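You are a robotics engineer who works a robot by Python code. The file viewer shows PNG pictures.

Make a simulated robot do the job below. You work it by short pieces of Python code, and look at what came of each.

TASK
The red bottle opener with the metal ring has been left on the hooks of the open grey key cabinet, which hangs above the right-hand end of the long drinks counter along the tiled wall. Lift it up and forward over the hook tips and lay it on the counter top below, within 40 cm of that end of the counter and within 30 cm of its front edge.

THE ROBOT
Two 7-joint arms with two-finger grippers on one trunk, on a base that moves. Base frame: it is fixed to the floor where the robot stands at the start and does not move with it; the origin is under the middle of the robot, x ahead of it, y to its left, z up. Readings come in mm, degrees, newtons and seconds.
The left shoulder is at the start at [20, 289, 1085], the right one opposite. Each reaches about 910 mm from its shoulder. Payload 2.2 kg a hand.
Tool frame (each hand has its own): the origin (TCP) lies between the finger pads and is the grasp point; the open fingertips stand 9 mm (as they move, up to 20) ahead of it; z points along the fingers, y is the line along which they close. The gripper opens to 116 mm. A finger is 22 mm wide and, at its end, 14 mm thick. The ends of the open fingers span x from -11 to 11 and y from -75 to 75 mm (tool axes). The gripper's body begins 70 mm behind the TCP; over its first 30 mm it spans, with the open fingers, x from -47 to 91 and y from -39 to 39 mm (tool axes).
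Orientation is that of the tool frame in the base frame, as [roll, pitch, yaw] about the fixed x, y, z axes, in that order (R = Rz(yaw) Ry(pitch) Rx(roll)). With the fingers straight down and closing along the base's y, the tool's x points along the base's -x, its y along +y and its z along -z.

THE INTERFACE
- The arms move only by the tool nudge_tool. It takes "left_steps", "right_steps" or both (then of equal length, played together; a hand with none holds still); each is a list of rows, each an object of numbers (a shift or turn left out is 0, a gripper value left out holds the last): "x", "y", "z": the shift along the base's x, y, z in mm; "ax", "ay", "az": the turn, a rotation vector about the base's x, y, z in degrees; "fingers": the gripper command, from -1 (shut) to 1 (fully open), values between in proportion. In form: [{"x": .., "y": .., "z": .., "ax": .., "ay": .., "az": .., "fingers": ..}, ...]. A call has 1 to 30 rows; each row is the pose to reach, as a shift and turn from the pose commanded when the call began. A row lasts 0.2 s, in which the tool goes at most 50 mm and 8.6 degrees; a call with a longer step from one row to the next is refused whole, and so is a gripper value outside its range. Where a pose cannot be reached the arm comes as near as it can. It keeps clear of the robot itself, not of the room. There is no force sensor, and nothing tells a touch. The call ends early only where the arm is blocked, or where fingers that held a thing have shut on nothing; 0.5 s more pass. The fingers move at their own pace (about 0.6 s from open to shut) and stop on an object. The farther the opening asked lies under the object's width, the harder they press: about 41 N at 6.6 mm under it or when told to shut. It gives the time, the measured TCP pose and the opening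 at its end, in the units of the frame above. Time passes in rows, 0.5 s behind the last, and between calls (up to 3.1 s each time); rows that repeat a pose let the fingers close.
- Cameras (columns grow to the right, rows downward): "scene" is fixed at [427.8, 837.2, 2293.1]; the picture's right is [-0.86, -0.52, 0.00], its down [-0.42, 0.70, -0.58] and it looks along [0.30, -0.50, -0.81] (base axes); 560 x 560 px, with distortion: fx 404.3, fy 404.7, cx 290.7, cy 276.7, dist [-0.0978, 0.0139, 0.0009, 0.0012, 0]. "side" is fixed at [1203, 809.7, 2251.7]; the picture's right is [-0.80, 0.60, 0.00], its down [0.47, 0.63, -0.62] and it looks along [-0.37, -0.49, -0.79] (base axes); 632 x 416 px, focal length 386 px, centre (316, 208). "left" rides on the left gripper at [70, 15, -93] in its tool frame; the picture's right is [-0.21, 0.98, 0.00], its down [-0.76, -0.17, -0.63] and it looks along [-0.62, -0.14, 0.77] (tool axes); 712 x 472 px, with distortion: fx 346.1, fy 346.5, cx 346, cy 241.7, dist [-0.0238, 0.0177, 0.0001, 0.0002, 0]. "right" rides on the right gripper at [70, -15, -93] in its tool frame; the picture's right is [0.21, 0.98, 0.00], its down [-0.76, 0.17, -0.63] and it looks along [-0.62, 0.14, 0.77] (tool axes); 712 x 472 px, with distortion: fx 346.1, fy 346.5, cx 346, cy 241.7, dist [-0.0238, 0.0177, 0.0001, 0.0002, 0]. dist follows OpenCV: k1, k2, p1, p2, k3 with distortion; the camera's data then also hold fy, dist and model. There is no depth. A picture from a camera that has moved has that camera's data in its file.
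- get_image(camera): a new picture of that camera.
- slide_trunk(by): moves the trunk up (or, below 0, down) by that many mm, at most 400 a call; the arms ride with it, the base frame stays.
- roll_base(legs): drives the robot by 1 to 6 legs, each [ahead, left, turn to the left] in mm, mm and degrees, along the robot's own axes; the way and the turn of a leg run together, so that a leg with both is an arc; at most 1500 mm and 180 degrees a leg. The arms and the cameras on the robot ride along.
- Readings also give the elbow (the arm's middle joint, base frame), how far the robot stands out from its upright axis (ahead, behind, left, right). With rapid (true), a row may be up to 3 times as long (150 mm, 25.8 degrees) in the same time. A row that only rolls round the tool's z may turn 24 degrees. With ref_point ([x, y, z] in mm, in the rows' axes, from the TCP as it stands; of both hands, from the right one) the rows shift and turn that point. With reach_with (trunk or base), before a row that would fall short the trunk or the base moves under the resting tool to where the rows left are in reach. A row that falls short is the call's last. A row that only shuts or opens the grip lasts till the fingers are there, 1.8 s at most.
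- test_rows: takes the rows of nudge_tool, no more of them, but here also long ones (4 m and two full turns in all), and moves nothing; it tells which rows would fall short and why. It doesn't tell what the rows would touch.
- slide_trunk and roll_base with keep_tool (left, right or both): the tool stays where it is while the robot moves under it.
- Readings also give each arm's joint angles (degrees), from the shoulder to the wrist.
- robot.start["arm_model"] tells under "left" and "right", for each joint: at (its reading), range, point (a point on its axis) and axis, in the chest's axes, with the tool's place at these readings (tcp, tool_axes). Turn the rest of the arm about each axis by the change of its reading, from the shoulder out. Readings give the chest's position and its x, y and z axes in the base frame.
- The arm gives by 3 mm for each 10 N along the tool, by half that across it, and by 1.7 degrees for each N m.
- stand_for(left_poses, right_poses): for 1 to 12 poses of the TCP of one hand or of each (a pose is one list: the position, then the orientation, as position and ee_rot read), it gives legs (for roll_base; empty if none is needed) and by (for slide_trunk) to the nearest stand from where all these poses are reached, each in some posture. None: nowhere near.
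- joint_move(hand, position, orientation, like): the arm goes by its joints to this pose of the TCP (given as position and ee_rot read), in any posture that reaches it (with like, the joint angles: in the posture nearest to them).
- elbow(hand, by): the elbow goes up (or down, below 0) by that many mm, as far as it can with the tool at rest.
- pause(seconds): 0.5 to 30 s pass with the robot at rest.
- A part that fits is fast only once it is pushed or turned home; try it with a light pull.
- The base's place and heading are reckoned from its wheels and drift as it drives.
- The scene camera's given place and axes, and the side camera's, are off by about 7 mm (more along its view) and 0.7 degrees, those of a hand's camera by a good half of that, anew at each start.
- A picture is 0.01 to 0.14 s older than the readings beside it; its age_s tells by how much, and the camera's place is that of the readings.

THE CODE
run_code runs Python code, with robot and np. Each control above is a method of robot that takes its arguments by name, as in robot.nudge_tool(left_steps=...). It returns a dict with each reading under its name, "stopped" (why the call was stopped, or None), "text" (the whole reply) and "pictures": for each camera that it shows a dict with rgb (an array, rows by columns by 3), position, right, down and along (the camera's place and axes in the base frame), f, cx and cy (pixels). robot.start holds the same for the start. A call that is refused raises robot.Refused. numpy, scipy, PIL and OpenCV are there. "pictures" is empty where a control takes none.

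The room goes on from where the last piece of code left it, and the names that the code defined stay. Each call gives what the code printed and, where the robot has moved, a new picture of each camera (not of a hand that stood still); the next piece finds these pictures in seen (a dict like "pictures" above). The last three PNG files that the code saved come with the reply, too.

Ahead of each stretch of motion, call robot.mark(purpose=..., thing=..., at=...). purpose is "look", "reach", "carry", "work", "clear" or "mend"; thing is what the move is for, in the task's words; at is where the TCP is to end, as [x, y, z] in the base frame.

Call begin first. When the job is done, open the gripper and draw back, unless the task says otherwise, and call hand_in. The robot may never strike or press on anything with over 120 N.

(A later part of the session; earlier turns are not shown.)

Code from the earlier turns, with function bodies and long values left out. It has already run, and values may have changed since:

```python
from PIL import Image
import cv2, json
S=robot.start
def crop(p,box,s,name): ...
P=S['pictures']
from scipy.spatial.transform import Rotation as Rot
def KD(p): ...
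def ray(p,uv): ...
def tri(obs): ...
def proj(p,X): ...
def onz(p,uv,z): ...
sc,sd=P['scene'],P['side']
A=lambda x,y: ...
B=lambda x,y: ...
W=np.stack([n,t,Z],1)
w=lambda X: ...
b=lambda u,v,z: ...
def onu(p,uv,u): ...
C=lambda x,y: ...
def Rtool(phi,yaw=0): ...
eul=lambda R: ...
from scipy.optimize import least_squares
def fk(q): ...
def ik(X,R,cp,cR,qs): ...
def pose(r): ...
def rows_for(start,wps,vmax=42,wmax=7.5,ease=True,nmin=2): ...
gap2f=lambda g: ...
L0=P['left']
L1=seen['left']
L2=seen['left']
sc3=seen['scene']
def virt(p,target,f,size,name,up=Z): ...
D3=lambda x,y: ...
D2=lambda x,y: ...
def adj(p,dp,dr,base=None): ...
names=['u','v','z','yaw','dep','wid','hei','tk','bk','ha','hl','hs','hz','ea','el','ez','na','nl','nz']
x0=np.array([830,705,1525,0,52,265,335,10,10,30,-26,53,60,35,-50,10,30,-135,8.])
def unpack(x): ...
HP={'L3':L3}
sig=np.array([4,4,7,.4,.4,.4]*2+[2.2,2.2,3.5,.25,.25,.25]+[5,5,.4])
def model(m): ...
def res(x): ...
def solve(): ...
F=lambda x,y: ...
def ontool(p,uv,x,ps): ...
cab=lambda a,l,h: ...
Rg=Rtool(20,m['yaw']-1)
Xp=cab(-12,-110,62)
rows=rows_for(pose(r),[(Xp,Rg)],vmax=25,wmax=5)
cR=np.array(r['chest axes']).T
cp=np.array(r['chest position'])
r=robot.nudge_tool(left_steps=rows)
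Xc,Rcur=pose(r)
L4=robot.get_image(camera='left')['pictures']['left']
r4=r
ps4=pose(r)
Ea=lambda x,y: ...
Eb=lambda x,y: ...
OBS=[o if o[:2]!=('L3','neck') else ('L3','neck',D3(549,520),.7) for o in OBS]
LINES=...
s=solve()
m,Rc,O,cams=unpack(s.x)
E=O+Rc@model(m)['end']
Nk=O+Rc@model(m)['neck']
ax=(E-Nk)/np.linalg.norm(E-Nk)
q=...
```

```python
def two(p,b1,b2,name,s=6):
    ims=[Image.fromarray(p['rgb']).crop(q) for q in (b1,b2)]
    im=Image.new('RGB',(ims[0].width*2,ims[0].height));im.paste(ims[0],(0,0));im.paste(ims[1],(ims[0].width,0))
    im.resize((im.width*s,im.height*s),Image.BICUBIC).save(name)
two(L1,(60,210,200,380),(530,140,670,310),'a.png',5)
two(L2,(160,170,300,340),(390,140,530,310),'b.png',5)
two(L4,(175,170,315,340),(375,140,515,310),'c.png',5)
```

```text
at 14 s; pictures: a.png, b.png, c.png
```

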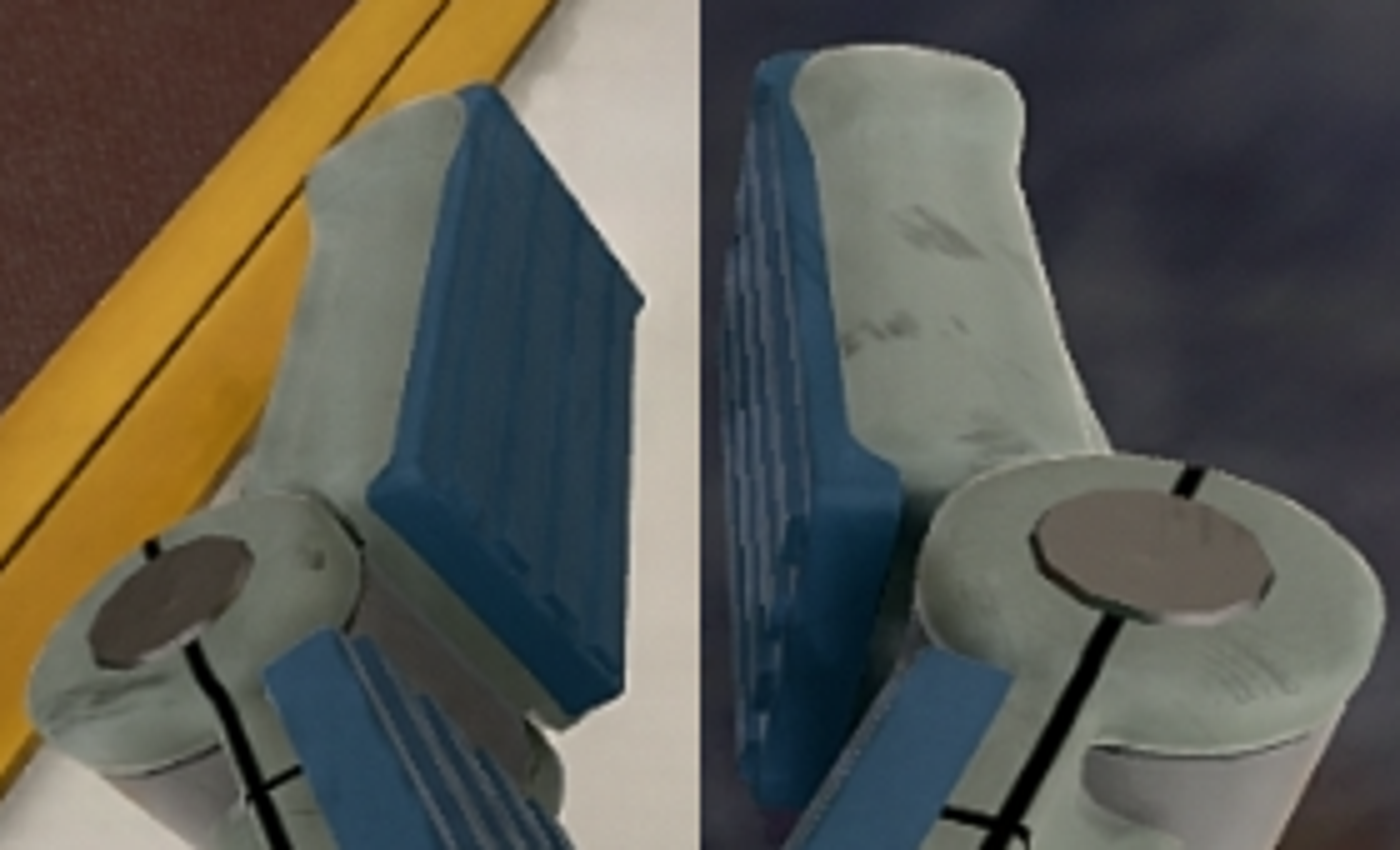

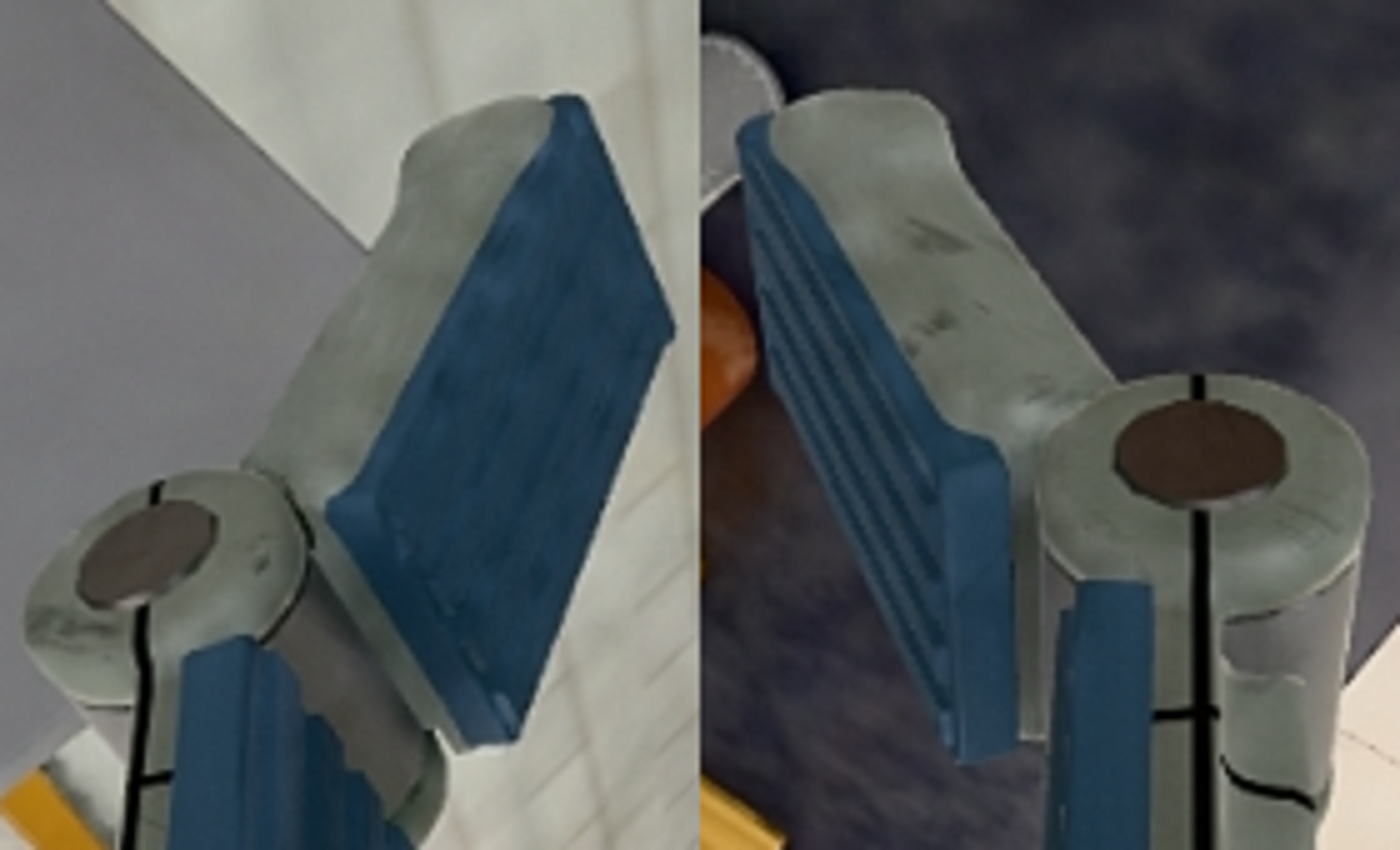

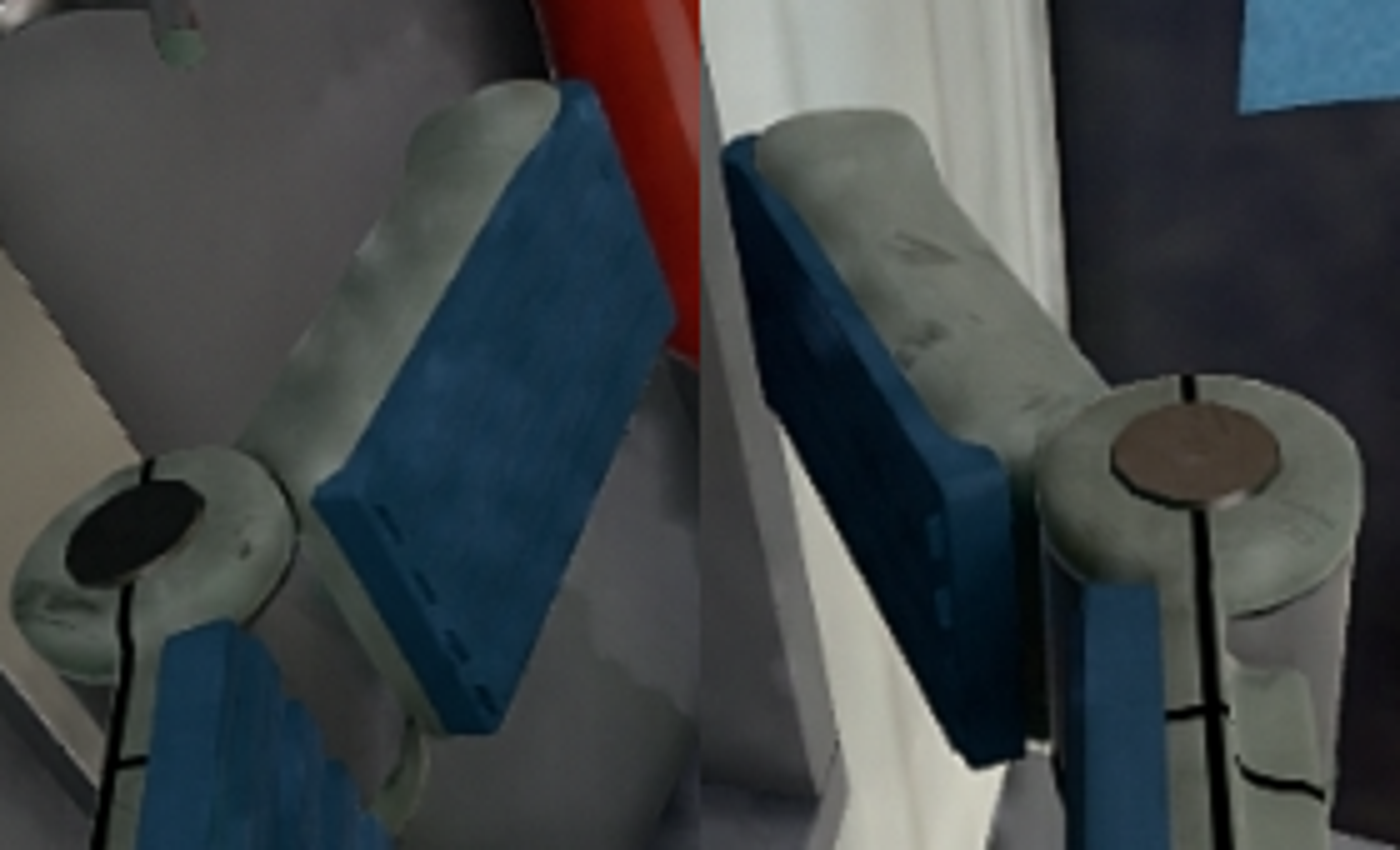

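```python
G=lambda ox,oy,x,y:(ox+(x%700)/5-.5,oy+y/5-.5)
FO={114.5:dict(Ln=G(60,210,492,88),Lf=G(60,210,644,300),Rn=G(530,140,757,68),Lp=G(60,210,170,600),Rp=G(530,140,1153,553)),
42.:dict(Ln=G(160,170,582,99),Lf=G(160,170,677,332),Rn=G(390,140,738,133),Rf=G(390,140,772,385),Lp=G(160,170,147,551),Rp=G(390,140,1201,452)),
30.:dict(Ln=G(175,170,592,86),Lf=G(175,170,678,322),Rn=G(375,140,723,150),Rf=G(375,140,765,400),Lp=G(175,170,135,531),Rp=G(375,140,1196,452))}
Mt=ps4[1].T@np.stack([L4['right'],L4['down'],L4['along']],1)
camT=dict(L4);camT.update(position=ps4[1].T@(L4['position']-ps4[0]),right=Mt[:,0],down=Mt[:,1],along=Mt[:,2])
print(camT['position'])
for p_,rr in [(L0,S),(L4,r4)]:
    X_,R_=pose(rr);print(R_.T@(p_['position']-X_),np.round(R_.T@p_['along'],4).tolist())
NB=len(names)+21
def unpack(x):
    m=dict(zip(names,x));e=x[len(names):];v=x[NB+10:].reshape(-1,6)
    Rc=Rot.from_euler('z',m['yaw'],degrees=True).as_matrix()@W;O=b(m['u'],m['v'],m['z'])
    cams={'sc':adj(sc,e[0:3],e[3:6],e[18:21]),'sd':adj(sd,e[6:9],e[9:12],e[18:21]),'L2':adj(L2,e[12:15]+v[0,:3],e[15:18]+v[0,3:],e[18:21]),'T':adj(camT,e[12:15],e[15:18])}
    for i,(k,p) in enumerate(HP.items()): cams[k]=adj(p,e[12:15]+v[i+1,:3],e[15:18]+v[i+1,3:])
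    return m,Rc,O,cams
def res2(x):
    xw,dy,xp,yp,zp,z1,z2,z3,g1,g2=x[NB:NB+10];cT=unpack(x)[3]['T'];o=[]
    for (g,d),z,dg in zip(FO.items(),(z1,z2,z3),(g1,g2,0)):
        h=(g+dg)/2+dy
        M=dict(Ln=(xw,-h,z),Lf=(-xw,-h,z),Rn=(xw,h,z),Rf=(-xw,h,z),Lp=(xp,-h-yp,z+zp),Rp=(xp,h+yp,z+zp))
        for k,uv in d.items(): o+=list((proj(cT,np.array(M[k]))[0]-uv)/.6)
    o+=[(xw-10.5)/.7,dy/1.,(z1-8)/1.,(z3-18.7)/1.,g1/.7,g2/.5]
    return np.r_[res(x[:NB],x),o,(x[NB+10:].reshape(-1,6)/np.array([.8,.8,.8,.15,.15,.15])).ravel()]
def res(xs,x):
    m,Rc,O,cams=unpack(x);M={k:O+Rc@np.array(v) for k,v in model(m).items()};o=[]
    for c,k,uv,s in OBS: o+=list((proj(cams[c],M[k])[0]-uv)/s)
    for c,k1,k2,uv,s in LINES:
        oo,d=ray(cams[c],uv);nn=np.cross(M[k1]-oo,M[k2]-oo);o.append(d@nn/np.linalg.norm(nn)*cams[c]['f']/s)
    return np.r_[o,xs[len(names):]/sig]
def solve2():
    s=least_squares(res2,np.r_[x0,np.zeros(21),[10.5,0,12,18,-44,8,18,19,0,0],np.zeros(6*(len(HP)+1))],loss='soft_l1',f_scale=2)
    sdv=np.sqrt(np.diag(np.linalg.inv(s.jac.T@s.jac)))
    print({k:(round(float(v),1),round(float(e),1)) for k,v,e in zip(names,s.x,sdv)});print(s.x[len(names):NB]);print(s.x[NB:NB+10]);print(np.round(s.x[NB+10:].reshape(-1,6),2).tolist());print(s.fun[-70:],s.cost)
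    return s
s=solve2();m,Rc,O,cams=unpack(s.x)
def toolpose(c):
    M=np.stack([cams[c][k] for k in('right','down','along')],1);T=np.stack([cams['T'][k] for k in('right','down','along')],1)
    R=M@T.T;return cams[c]['position']-R@cams['T']['position'],R
print('tcp',Rc.T@(toolpose('L4')[0]-O),Rc.T@(ps4[0]-O))
for q in [(757,68),(805,55),(860,44),(940,50),(1000,70),(1022,100),(1020,165),(1110,448),(820,470)]:
    o,d=ray(cams['T'],G(530,140,*q));print(o+d*(10.5-o[0])/d[0])
```

```text
[ 69.7  14.8 -94.1]
[ 69.3  14.1 -94.7] [-0.6164, -0.1352, 0.7758]
[ 69.7  14.8 -94.1] [-0.6179, -0.1341, 0.7748]
{'u': (827.5, 1.3), 'v': (700.7, 1.7), 'z': (1505.1, 1.5), 'yaw': (-0.1, 0.2), 'dep': (52.4, 0.5), 'wid': (273.1, 1.9), 'hei': (335.3, 2.2), 'tk': (11.2, 0.3), 'bk': (16.6, 1.7), 'ha': (23.0, 0.6), 'hl': (-31.9, 0.8), 'hs': (51.9, 0.5), 'hz': (72.1, 0.6), 'ea': (32.7, 1.3), 'el': (-57.8, 1.1), 'ez': (13.2, 1.2), 'na': (29.9, 1.0), 'nl': (-146.6, 1.1), 'nz': (8.5, 1.2)}
[ 1.3  2.1  6.9 -0.6  0.3 -0.   2.1  4.5  0.4 -0.2 -0.  -0.2  1.1 -2.9
 15.9 -0.1  0.4 -0.  -5.3 -2.7 -0. ]
[  9.9  -0.7  -6.7  23.6 -19.5   7.6  18.   17.9   1.2  -0.9]
[[-0.15, -0.02, -0.27, 0.03, -0.15, 0.01], [0.23, -0.54, 0.25, -0.05, -0.04, 0.01], [-0.07, 0.65, -0.23, -0.08, -0.04, 0.04]]
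[ -0.4  -0.1  -0.4   0.5  -1.3   4.5  -0.4   1.7  -0.1  -1.1  -0.5  -0.1
   0.8   1.4   1.    4.   -7.9   6.3  -0.1 -15.6  64.2 -28.9  -1.6  -0.3
  -2.5  -0.   -0.7  -1.1  -0.7   0.2  40.5  -2.    5.5   4.5  -2.6  -1.2
  -3.1  -0.9  -0.2  -0.9   0.   -0.1  46.4   0.4  -0.6  10.1  -0.8  -0.7
  -0.4  -0.8   1.7  -1.8  -0.2  -0.   -0.3   0.2  -1.    0.1   0.3  -0.7
   0.3  -0.3  -0.2   0.1  -0.1   0.8  -0.3  -0.5  -0.3   0.3] 478.97618434961504
tcp [ -16.2 -115.4   73.3] [ -16.2 -115.8   72.6]
[10.5 58.5  8.2]
[10.5 61.2  8.6]
[10.5 64.1  8.7]
[10.5 67.2  6.5]
[10.5 68.6  3.4]
[10.5 68.   0.2]
[10.5 64.9 -5.5]
[ 10.5  57.4 -26. ]
[ 10.5  47.1 -24.6]
at 14 s; pictures: none, as the robot has not moved
```

```python
def res2(x):
    xw,dy,xp,yp,zp,z3,y0_,z0_,g1,g2=x[NB:NB+10];cT=unpack(x)[3]['T'];o=[];zs=[]
    pv=complex(y0_,z0_);t3=complex(15+dy,z3)-pv;p3=complex(yp,zp)-pv
    for (g,d),dg in zip(FO.items(),(g1,g2,0)):
        h=(g+dg)/2+dy;z=z0_+np.sqrt(abs(t3)**2-(h-y0_)**2);zs.append(z)
        pp=pv+p3*(complex(h,z)-pv)/t3
        M=dict(Ln=(xw,-h,z),Lf=(-xw,-h,z),Rn=(xw,h,z),Rf=(-xw,h,z),Lp=(xp,-pp.real,pp.imag),Rp=(xp,pp.real,pp.imag))
        for k,uv in d.items(): o+=list((proj(cT,np.array(M[k]))[0]-uv)/(.3 if k[1]=='p' else .7))
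    o+=[(xw-10.5)/.7,dy/1.,(zs[0]-8.3)/1.,(z3-18.7)/1.,g1/1.,g2/.5]
    return np.r_[res(x[:NB],x),o,(x[NB+10:].reshape(-1,6)/np.array([.8,.8,.8,.15,.15,.15])).ravel()]
def solve2():
    s=least_squares(res2,np.r_[x0,np.zeros(21),[10.5,0,12,35,-24,19,20,-85,0,0],np.zeros(6*(len(HP)+1))],loss='soft_l1',f_scale=2)
    sdv=np.sqrt(np.diag(np.linalg.inv(s.jac.T@s.jac)))
    print({k:(round(float(v),1),round(float(e),1)) for k,v,e in zip(names,s.x,sdv)});print(s.x[len(names):NB]);print(s.x[NB:NB+10]);print(np.round(s.x[NB+10:].reshape(-1,6),2).tolist());print(s.fun[-70:],s.cost)
    return s
s=solve2();m,Rc,O,cams=unpack(s.x)
print('tcp',Rc.T@(toolpose('L4')[0]-O),Rc.T@(ps4[0]-O))
for q in [(757,68),(805,55),(860,44),(940,50),(1000,70),(1022,100),(1020,165),(1110,448),(820,470)]:
    o,d=ray(cams['T'],G(530,140,*q));print(o+d*(10.5-o[0])/d[0])
print()
for q in [(723,150),(758,135),(800,112),(860,108),(905,115),(925,140),(940,180),(1110,385),(940,475),(1362,490)]:
    o,d=ray(cams['T'],G(375,140,*q));print(o+d*(10.5-o[0])/d[0])
```

```text
code16:6: RuntimeWarning: invalid value encountered in sqrt
  h=(g+dg)/2+dy;z=z0_+np.sqrt(abs(t3)**2-(h-y0_)**2);zs.append(z)
{'u': (828.3, 1.5), 'v': (700.2, 1.8), 'z': (1506.9, 1.8), 'yaw': (-0.6, 0.2), 'dep': (52.4, 0.5), 'wid': (273.2, 2.0), 'hei': (335.1, 2.2), 'tk': (11.1, 0.3), 'bk': (16.6, 1.7), 'ha': (22.4, 0.6), 'hl': (-32.4, 0.8), 'hs': (51.8, 0.5), 'hz': (72.0, 0.6), 'ea': (32.5, 1.3), 'el': (-57.9, 1.1), 'ez': (13.3, 1.2), 'na': (29.7, 1.0), 'nl': (-146.5, 1.1), 'nz': (8.6, 1.2)}
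[ 1.3  1.7  6.8 -0.6  0.3  0.2  0.7  3.4 -0.1 -0.1 -0.   0.   2.  -2.6
 15.3 -0.2 -0.2  0.1 -5.2  0.1 -0.1]
[  9.8  -0.9  10.9  32.4 -20.4  16.9  21.5 -67.3   4.7  -0.6]
[[0.17, -0.15, -0.02, 0.07, 0.05, 0.06], [0.2, -0.38, 0.4, 0.01, 0.04, -0.05], [-0.22, 0.69, -0.68, -0.08, 0.02, 0.09]]
[-0.4 -0.1  0.1  0.9 -1.2  4.4 -0.7 -0.7  0.3 -1.   0.  -0.4  0.3 -0.9
  0.  -0.2 -0.2 -0.4 -1.2  0.4 -0.8 -0.1  0.4  0.6 -0.2  0.   0.  -0.5
  0.5 -0.   0.3  0.7  0.2 -0.3 -0.2  0.3 -0.4 -0.2 -0.1  0.4  0.7  0.6
  0.9 -0.7  0.5  0.  -1.  -0.9  0.2 -1.8  4.7 -1.3  0.2 -0.2 -0.   0.5
  0.3  0.4  0.2 -0.5  0.5  0.1  0.3 -0.3 -0.3  0.9 -0.8 -0.5  0.1  0.6] 41.38433336161347
tcp [ -16.3 -115.3   71.9] [ -16.1 -115.4   70.8]
[10.5 58.1  7.2]
[10.5 60.7  7.6]
[10.5 63.6  7.7]
[10.5 66.6  5.5]
[10.5 68.   2.4]
[10.5 67.4 -0.8]
[10.5 64.4 -6.4]
[ 10.5  57.2 -26.7]
[ 10.5  47.  -25.2]

[10.5 14.1 15.8]
[10.5 16.4 16.8]
[10.5 19.2 18.7]
[10.5 22.8 17.7]
[10.5 25.3 15.7]
[10.5 25.9 12.2]
[10.5 25.9  7.3]
[ 10.5  30.2 -14.1]
[ 10.5  21.5 -18.6]
[ 10.5  38.2 -24.2]
at 14 s; pictures: none, as the robot has not moved
```

```python
def res2(x):
    xw,dy,xp,yp,zp,z3,y0_,z0_,g1,g2=x[NB:NB+10];cT=unpack(x)[3]['T'];o=[];zs=[]
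    pv=complex(y0_,z0_);t3=complex(15+dy,z3)-pv;p3=complex(yp,zp)-pv
    for (g,d),dg in zip(FO.items(),(g1,g2,0)):
        h=(g+dg)/2+dy;z=z0_+np.sqrt(max(1,abs(t3)**2-(h-y0_)**2));zs.append(z)
        pp=pv+p3*(complex(h,z)-pv)/t3
        M=dict(Ln=(xw,-h,z),Lf=(-xw,-h,z),Rn=(xw,h,z),Rf=(-xw,h,z),Lp=(xp,-pp.real,pp.imag),Rp=(xp,pp.real,pp.imag))
        for k,uv in d.items(): o+=list((proj(cT,np.array(M[k]))[0]-uv)/(.3 if k[1]=='p' else .7))
    def ox(uv):
        oo,d=ray(cT,uv);return oo+d*(xw-oo[0])/d[0]
    o+=[(xw-10.7)/.4,dy/2.,(ox(G(530,140,860,44))[2]-9)/1.,(ox(G(375,140,815,110))[2]-20)/1.,(ox(G(530,140,1012,80))[1]-74)/1.5,g2/3]
    return np.r_[res(x[:NB],x),o,(x[NB+10:].reshape(-1,6)/np.array([.8,.8,.8,.15,.15,.15])).ravel()]
sig[14]=5;sig[2]=sig[8]=9
s=solve2();m,Rc,O,cams=unpack(s.x)
print('tcp',Rc.T@(toolpose('L4')[0]-O),Rc.T@(ps4[0]-O))
prof=[]
for q in [(940,475),(723,150),(758,135),(800,112),(860,108),(905,115),(925,140),(940,180),(1110,385),(1280,390),(1362,490),(1330,570)]:
    o,d=ray(cams['T'],G(375,140,*q));prof.append((o+d*(s.x[NB]-o[0])/d[0])[1:])
prof=np.array(prof);print(prof)
def section(items,name):
    k=7;im=np.full((900,900,3),255,np.uint8);px=lambda a,h:(int((a+55)*k),int((110-h)*k))
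    cv2.polylines(im,[np.array([px(0,-11),px(0,0),px(m['dep'],0),px(m['dep'],110)])],False,(0,0,0),2)
    cv2.circle(im,px(31,10.8),int(10.5*k),(255,0,0),2);cv2.circle(im,px(m['ha'],m['hz']),8,(0,0,0),2)
    for (a,h,phi,g,col) in items:
        p=np.radians(phi)
        for sg in(1,-1):
            y=sg*(prof[:,0]+(g-30)/2*1.06);z=prof[:,1]
            cv2.polylines(im,[np.array([px(a+zz*np.sin(p)-yy*np.cos(p),h-zz*np.cos(p)-yy*np.sin(p)) for yy,zz in zip(y,z)])],True,col,1)
    Image.fromarray(im).save(name)
section([(18,40,20,30,(0,150,0)),(17.5,26.5,20,30,(0,0,255)),(17.5,25,20,19,(200,0,200))],'a.png')
```

```text
{'u': (824.4, 1.3), 'v': (696.8, 1.7), 'z': (1511.6, 1.6), 'yaw': (-0.6, 0.2), 'dep': (52.8, 0.5), 'wid': (274.4, 2.0), 'hei': (334.8, 2.4), 'tk': (11.2, 0.3), 'bk': (16.3, 1.7), 'ha': (22.7, 0.6), 'hl': (-32.5, 0.8), 'hs': (52.2, 0.5), 'hz': (72.5, 0.6), 'ea': (32.6, 1.3), 'el': (-58.5, 1.1), 'ez': (13.5, 1.1), 'na': (30.0, 1.0), 'nl': (-147.7, 1.1), 'nz': (8.7, 1.2)}
[ 2.   1.3  5.2 -0.3  0.5  0.3  0.4  0.8 -2.1  0.  -0.   0.2  2.2 -1.8
  6.  -0.2 -0.2  0.1 -8.   1.8 -0.1]
[ 10.6   0.2  11.7  35.1 -23.2  17.   23.4 -73.7  12.2   0.3]
[[0.14, -0.02, 0.01, 0.03, 0.05, 0.02], [-0.51, -0.28, 0.31, 0.01, -0.02, -0.09], [0.41, 0.26, -0.22, -0.04, 0.06, 0.1]]
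[ 0.1 -0.1  0.4  1.  -0.8  1.2 -0.7 -0.8  0.3 -1.6  0.4 -0.2  0.2 -0.9
 -0.2 -0.2  0.1 -0.5 -1.2  0.3 -0.8 -0.   0.6  0.6 -0.1 -0.  -0.2 -0.4
  0.4 -0.   0.3  0.6  0.1 -0.2 -0.1  0.3 -0.3 -0.2 -0.2  0.5  0.6  0.6
  0.8 -0.7  0.6  0.1 -0.2  0.1 -0.6  0.3  0.2  0.1  0.2 -0.   0.   0.2
  0.3  0.1 -0.6 -0.3  0.4  0.1 -0.1 -0.6  0.5  0.3 -0.3 -0.3  0.4  0.7] 25.510140852645357
tcp [ -12.8 -111.8   66.3] [ -12.3 -112.    66.1]
[[ 23.4 -20.4]
 [ 15.2  17.3]
 [ 17.7  18.4]
 [ 20.8  20.5]
 [ 24.8  19.4]
 [ 27.5  17.2]
 [ 28.2  13.3]
 [ 28.2   8. ]
 [ 32.9 -15.5]
 [ 40.6 -18.3]
 [ 41.7 -26.5]
 [ 38.6 -31.3]]
at 14 s; pictures: a.png
```

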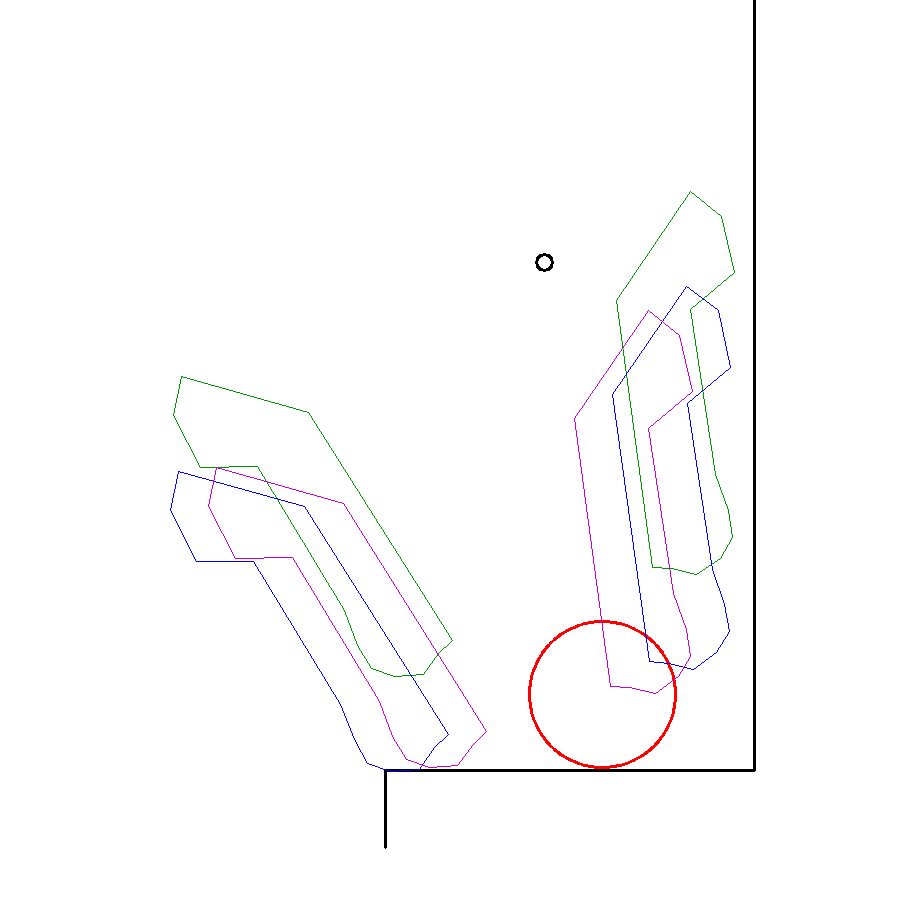

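```python
def ona(p,uv,a):
    o,d=ray(p,uv);o=Rc.T@(o-O);d=Rc.T@d;return o+d*(a-o[0])/d[0]
for q in [A(405,480),A(385,280),A(315,508),A(285,305)]: print(ona(cams['sc'],q,m['ha']))
crop(seen['scene'],(190,70,310,200),8,'a.png')
crop(sc3,(240,100,410,250),7,'b.png')
crop(P['side'],(370,190,450,290),10,'c.png')
```

```text
[  22.7 -133.   182.4]
[  22.7 -133.   291. ]
[ 22.7 -82.  182.9]
[ 22.7 -81.1 292.7]
at 14 s; pictures: a.png, b.png, c.png
```

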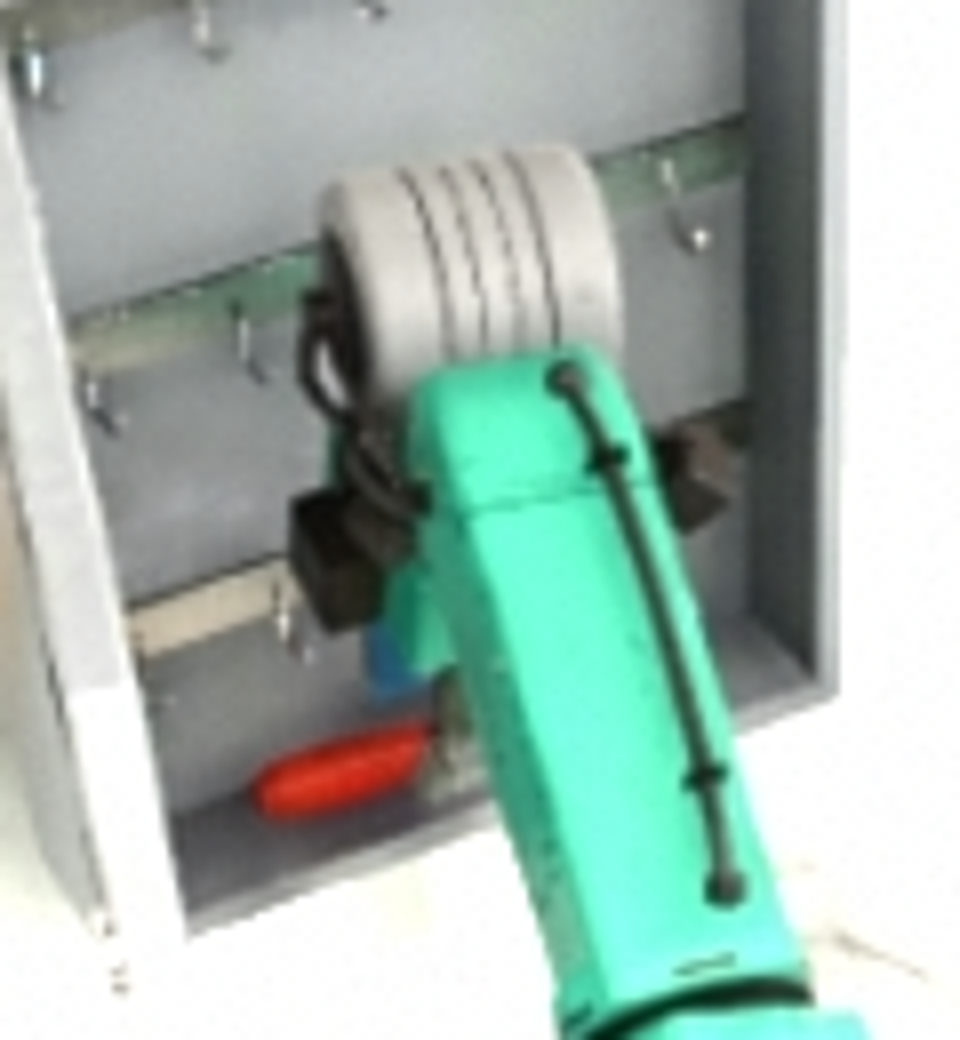

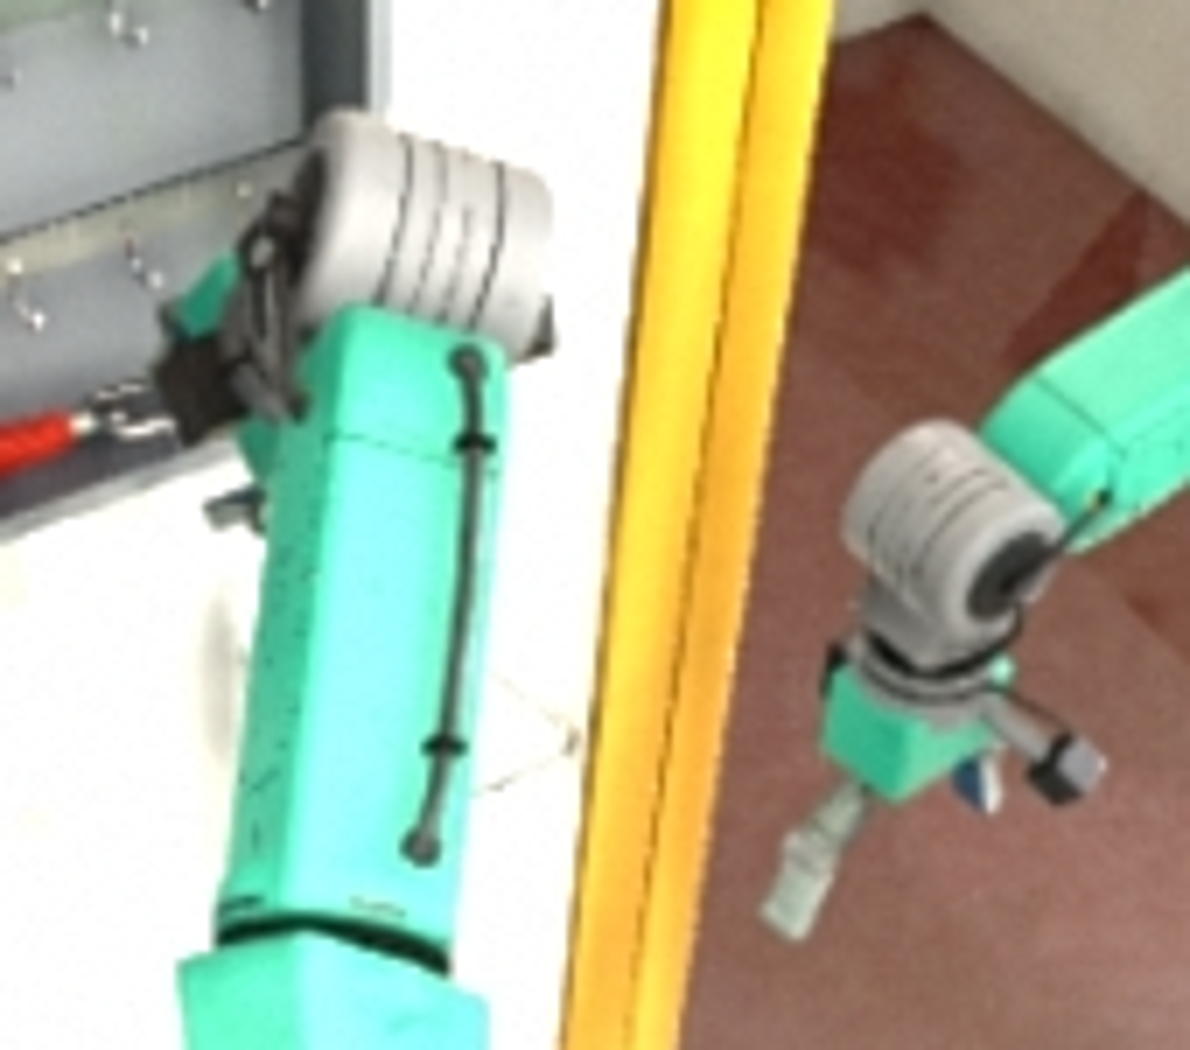

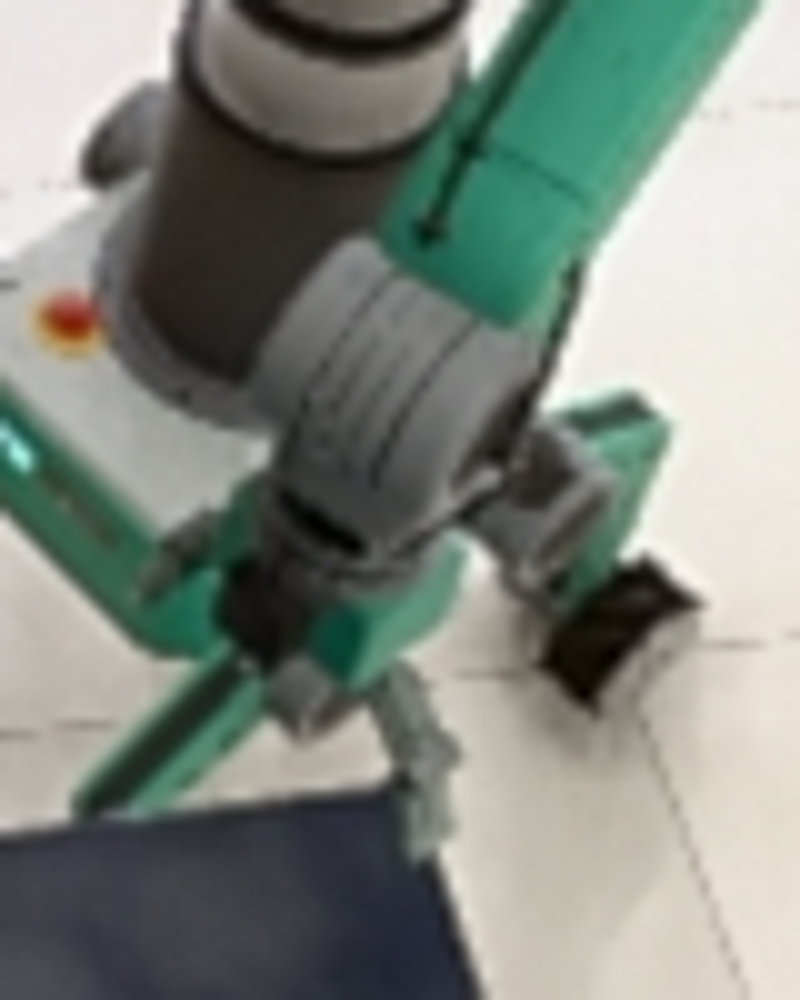

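```python
st=(ps4[0],Rg)
rows=rows_for(st,[(cab(9,-111,55),Rg),(cab(18.5,-111,42),Rg),(cab(19.5,-111,30),Rg)],vmax=9)
print(len(rows))
robot.mark(purpose='reach',thing='red bottle opener',at=cab(19.5,-111,30).tolist())
r=robot.nudge_tool(left_steps=rows);print(r['text'])
r5=r;ps5=pose(r);print(Rc.T@(ps5[0]-O),np.degrees(Rot.from_matrix(ps5[1]@Rg.T).as_rotvec())@W)
L5=robot.get_image(camera='left')['pictures']['left']
crop(L5,(130,0,490,240),4,'a.png');crop(L5,(130,200,490,472),4,'b.png')
```

```text
7
clock: 15.6
left_position: [1019.6, 109.4, 1542.7]
left_ee_rot: [-159.9, -0.1, -120.1]
left_finger_gap: 30.0
left_joint angles: [135.7, 22.9, 66.0, 43.9, -60.7, -96.9, 98.4]
left_elbow: [709.0, 314.0, 1575.5]
right_position: [686.0, -139.1, 1248.4]
right_ee_rot: [-179.9, -0.1, 160.4]
right_finger_gap: 114.5
right_joint angles: [122.5, 15.2, 74.6, 106.0, 118.9, 76.9, -96.8]
right_elbow: [507.8, -424.6, 1519.5]
left joints allow a turn about the tool's z of: [270.0, -80.0]
trunk travel left (down, up): [-479.0, 11.0]
robot x, y, heading: [322.1, 22.1, -19.6]
stands out: [666.0, 308.0, 482.0, 417.0]
chest position: [325.0, 22.6, 1332.3]
chest axes: [[0.942, -0.3355, -0.0045], [0.3355, 0.942, -0.0014], [0.0047, -0.0002, 1.0]]
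[  18.5 -111.    31.1] [-0.1 -0.1  0.1]
at 16 s; pictures: scene, left, side, a.png, b.png
```

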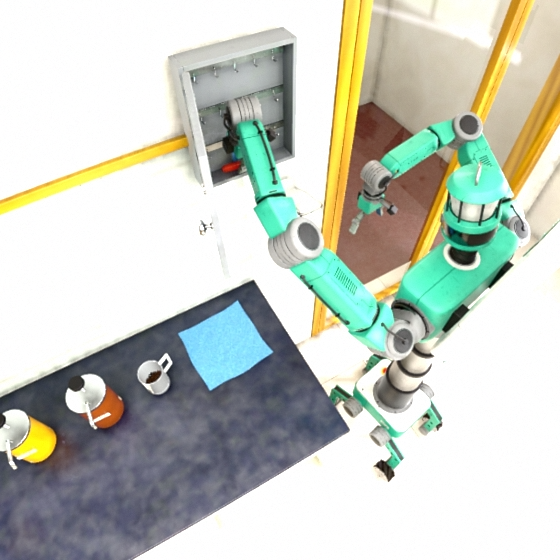

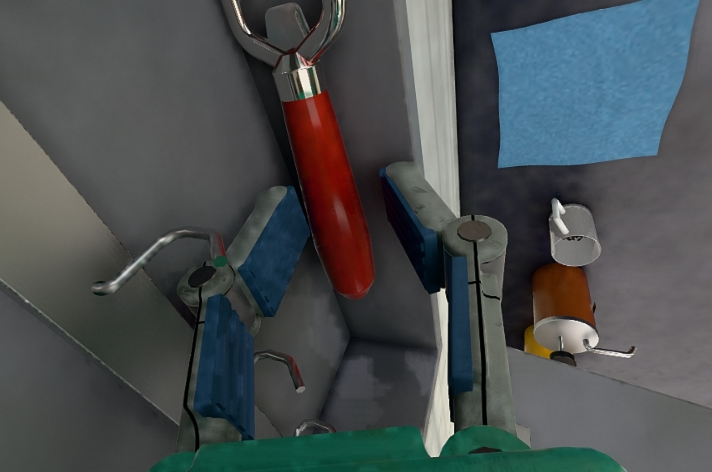

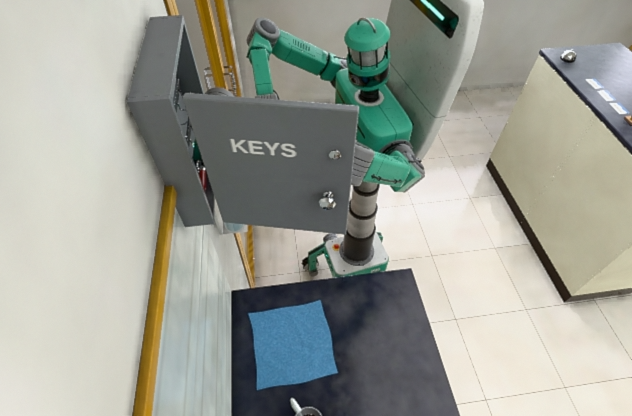

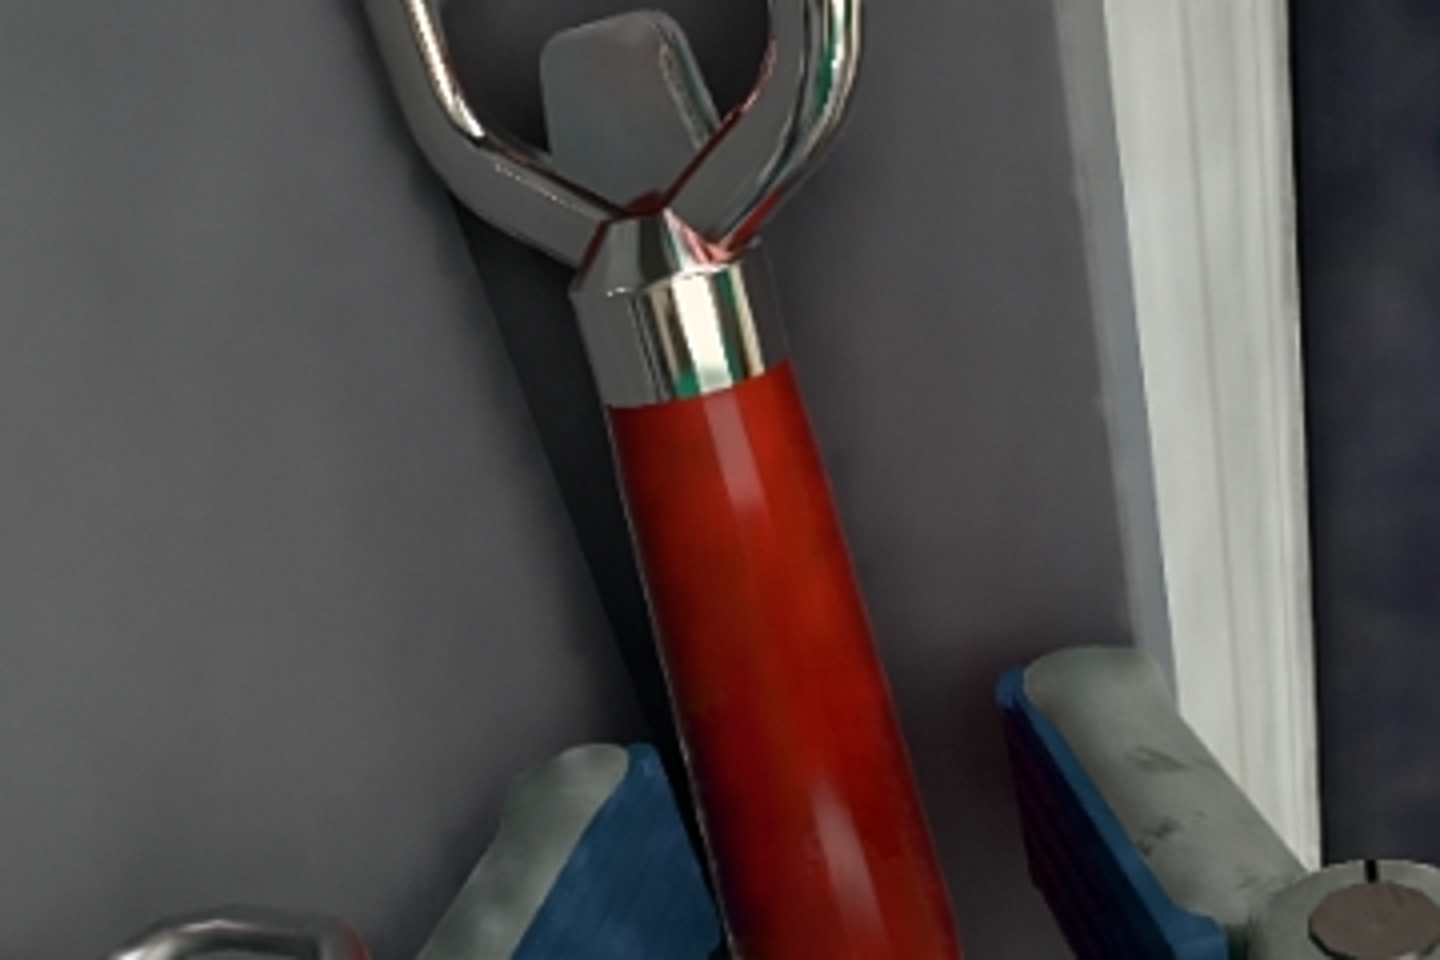

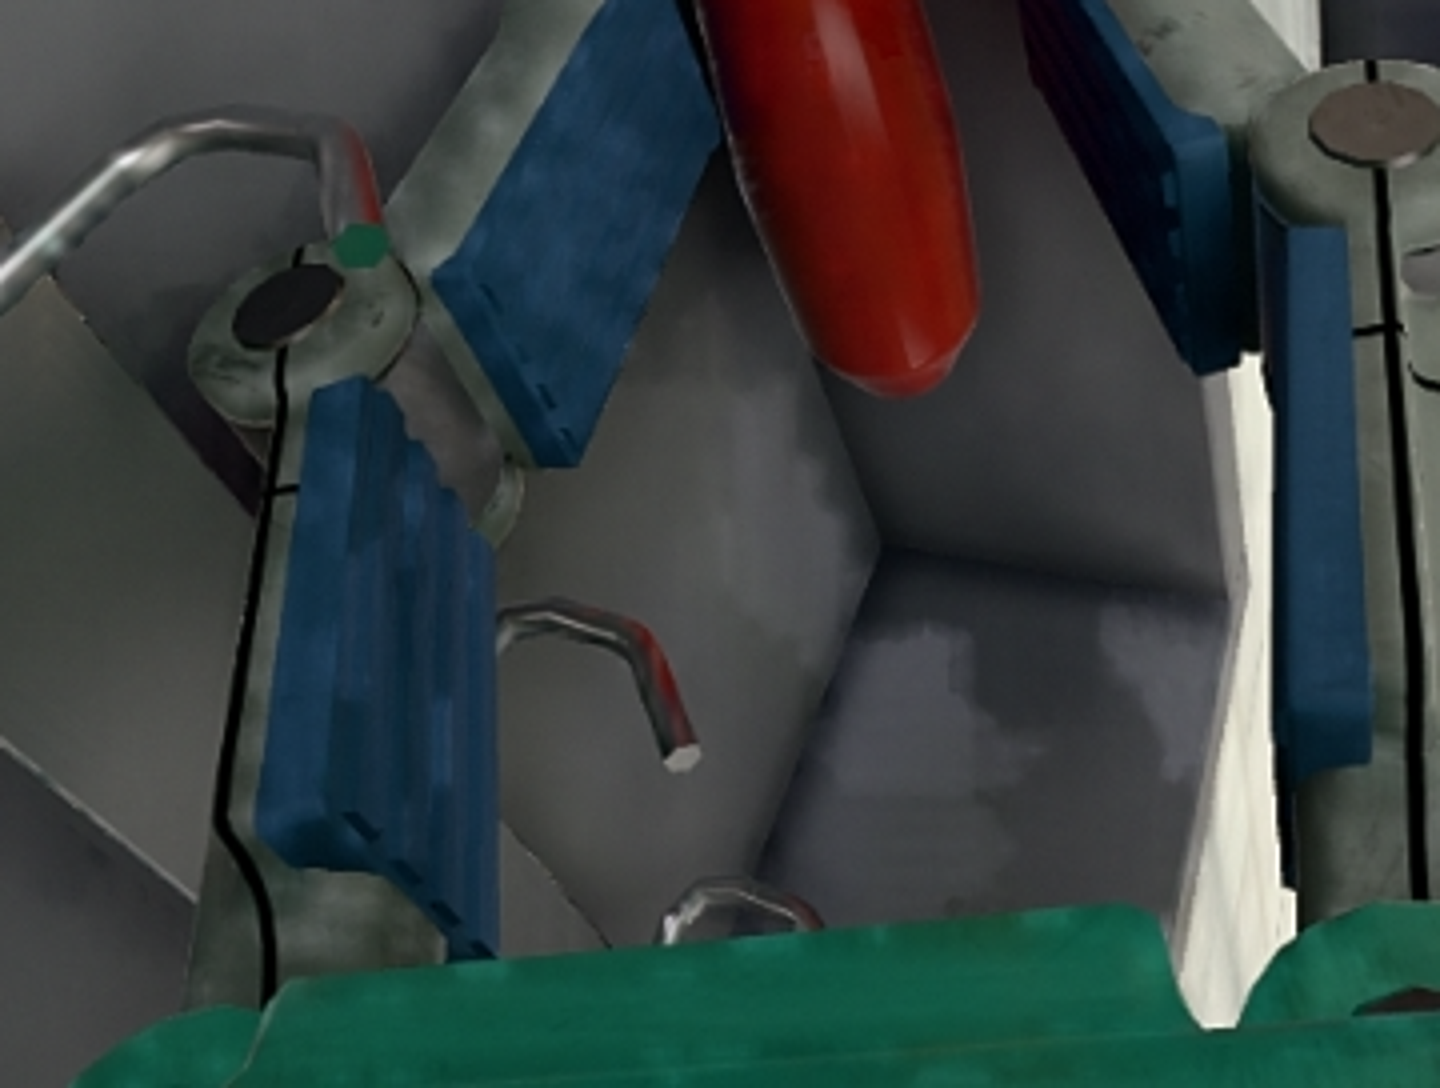

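```python
Fa=lambda x,y:(130+x/4-.5,y/4-.5);Fb=lambda x,y:(130+x/4-.5,200+y/4-.5)
HP['L5']=L5
OBS+=[('L5','ifl',Fb(1229,600),.6),('L5','ibl',Fb(882,546),.6),('L5','ofl',Fb(1250,584),.8),('L5','h1',Fb(683,757),.5),('L5','h2',Fb(361,246),.6),('L5','end',Fb(905,390),2),('L5','neck',Fa(697,383),.7)]
LINES+=[('L5','ifl','ifr',Fa(1054,0),.6),('L5','ofl','ofr',Fa(1102,0),.5),('L5','ibl','ibr',Fa(462,220),.5),('L5','ibl','ibr',Fa(640,710),.5),('L5','ifl','ifr',Fa(1132,630),.6)]
s=solve2();m,Rc,O,cams=unpack(s.x)
tp=Rc.T@(toolpose('L5')[0]-O);print('tcp',tp,Rc.T@(ps5[0]-O))
section([(tp[0],tp[2],20,30,(0,150,0)),(20,26.5,20,30,(0,0,255)),(19,24.5,20,19,(200,0,200))],'a.png')
```

```text
{'u': (825.8, 1.2), 'v': (697.3, 1.5), 'z': (1511.0, 1.5), 'yaw': (-0.6, 0.1), 'dep': (53.2, 0.4), 'wid': (275.1, 2.0), 'hei': (335.5, 2.3), 'tk': (11.3, 0.3), 'bk': (16.1, 1.7), 'ha': (22.7, 0.4), 'hl': (-32.5, 0.7), 'hs': (52.4, 0.4), 'hz': (72.9, 0.6), 'ea': (31.7, 1.0), 'el': (-58.8, 1.1), 'ez': (14.5, 1.0), 'na': (30.4, 0.8), 'nl': (-148.2, 1.0), 'nz': (8.5, 1.1)}
[ 1.8  1.4  4.4 -0.3  0.4  0.3  0.   1.3 -4.   0.  -0.1  0.1  2.2 -1.8
  6.2 -0.1 -0.2  0.1 -8.4  2.1 -0.1]
[ 10.6   0.2  11.7  35.1 -23.1  17.1  23.3 -73.6  12.1   0.3]
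[[0.18, -0.04, -0.01, 0.04, 0.05, 0.03], [-0.85, -0.45, 0.32, 0.05, -0.05, -0.11], [-0.35, 0.24, -0.14, -0.02, -0.02, 0.05], [1.3, 0.14, -0.06, -0.05, 0.1, 0.06]]
[-0.6 -0.8  0.3 -1.7  0.4 -0.2  0.2 -0.9 -0.2 -0.2  0.1 -0.5 -1.2  0.3
 -0.7 -0.   0.6  0.6 -0.1 -0.  -0.2 -0.4  0.4 -0.   0.3  0.6  0.1 -0.3
 -0.1  0.3 -0.3 -0.2 -0.2  0.5  0.6  0.6  0.8 -0.6  0.6  0.1 -0.3  0.1
 -0.5  0.4  0.1  0.1  0.2 -0.1 -0.   0.3  0.4  0.2 -1.1 -0.6  0.4  0.3
 -0.4 -0.7 -0.4  0.3 -0.2 -0.1 -0.1  0.4  1.6  0.2 -0.1 -0.4  0.7  0.4] 36.46671816538641
tcp [  17.8 -111.3   32.1] [  17.1 -111.5   31.7]
at 16 s; pictures: a.png
```

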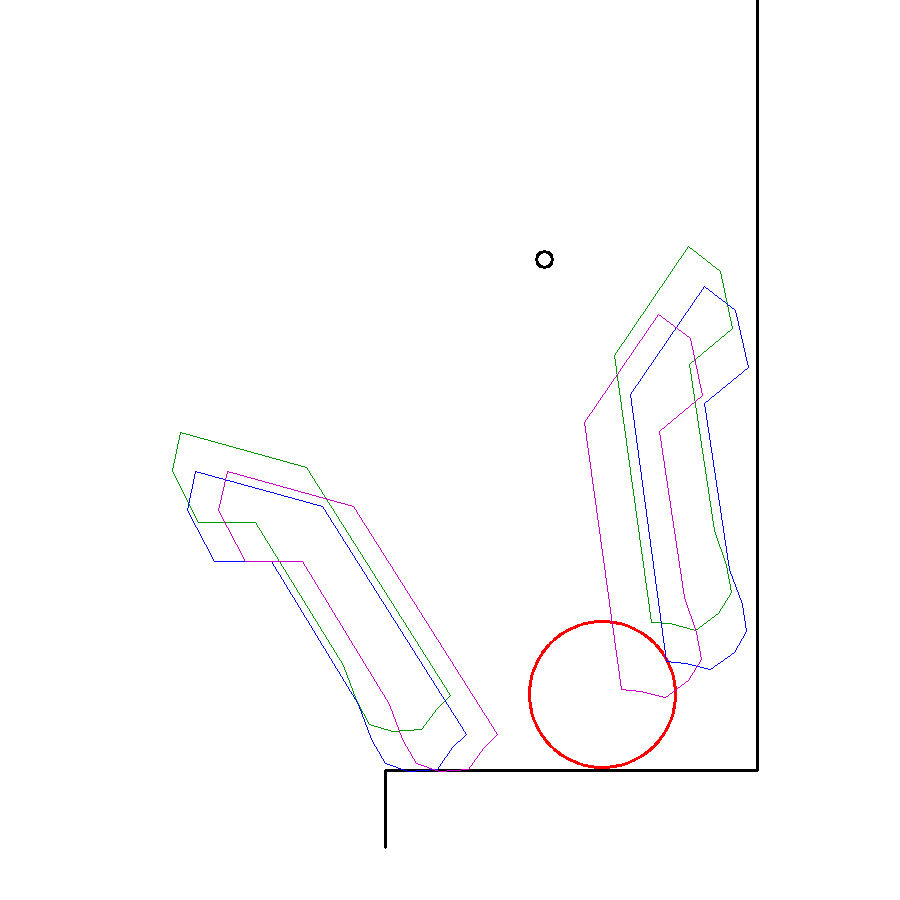

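```python
def row(a,l,h,**k):
    d=Rc@np.array([a,l,h],float);return dict(x=float(d[0]),y=float(d[1]),z=float(d[2]),**k)
robot.mark(purpose='reach',thing='red bottle opener',at=(ps5[0]+Rc@[2,0,-7.3]).tolist())
r=robot.nudge_tool(left_steps=[row(1.8,0,-3),row(2.3,0,-6),row(2,0,-7.3,fingers=-1),row(2,0,-7.3,fingers=-1)]);print(r['text'])
r6=r;ps6=pose(r);print(Rc.T@(ps6[0]-O),np.degrees(Rot.from_matrix(ps6[1]@Rg.T).as_rotvec())@W)
L6=robot.get_image(camera='left')['pictures']['left']
crop(L6,(160,0,520,330),4,'a.png')
```

```text
clock: 16.7
left_position: [1020.2, 109.1, 1537.2]
left_ee_rot: [-159.8, 0.0, -120.1]
left_finger_gap: 20.3
left_joint angles: [135.7, 23.5, 65.7, 45.5, -60.6, -96.0, 99.1]
left_elbow: [708.7, 317.0, 1572.7]
right_position: [685.3, -139.1, 1248.5]
right_ee_rot: [-179.9, 0.0, 160.4]
right_finger_gap: 114.5
right_joint angles: [122.4, 15.2, 74.6, 105.9, 118.9, 76.9, -96.9]
right_elbow: [505.5, -423.6, 1519.6]
left joints allow a turn about the tool's z of: [270.0, -80.0]
trunk travel left (down, up): [-479.0, 11.0]
robot x, y, heading: [322.1, 22.1, -19.6]
stands out: [663.0, 308.0, 486.0, 417.0]
chest position: [324.7, 23.6, 1334.8]
chest axes: [[0.942, -0.3355, -0.0035], [0.3355, 0.9421, -0.0011], [0.0037, -0.0002, 1.0]]
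[  17.8 -111.5   26.2] [-0.  -0.2  0.1]
at 17 s; pictures: scene, left, side, a.png
```

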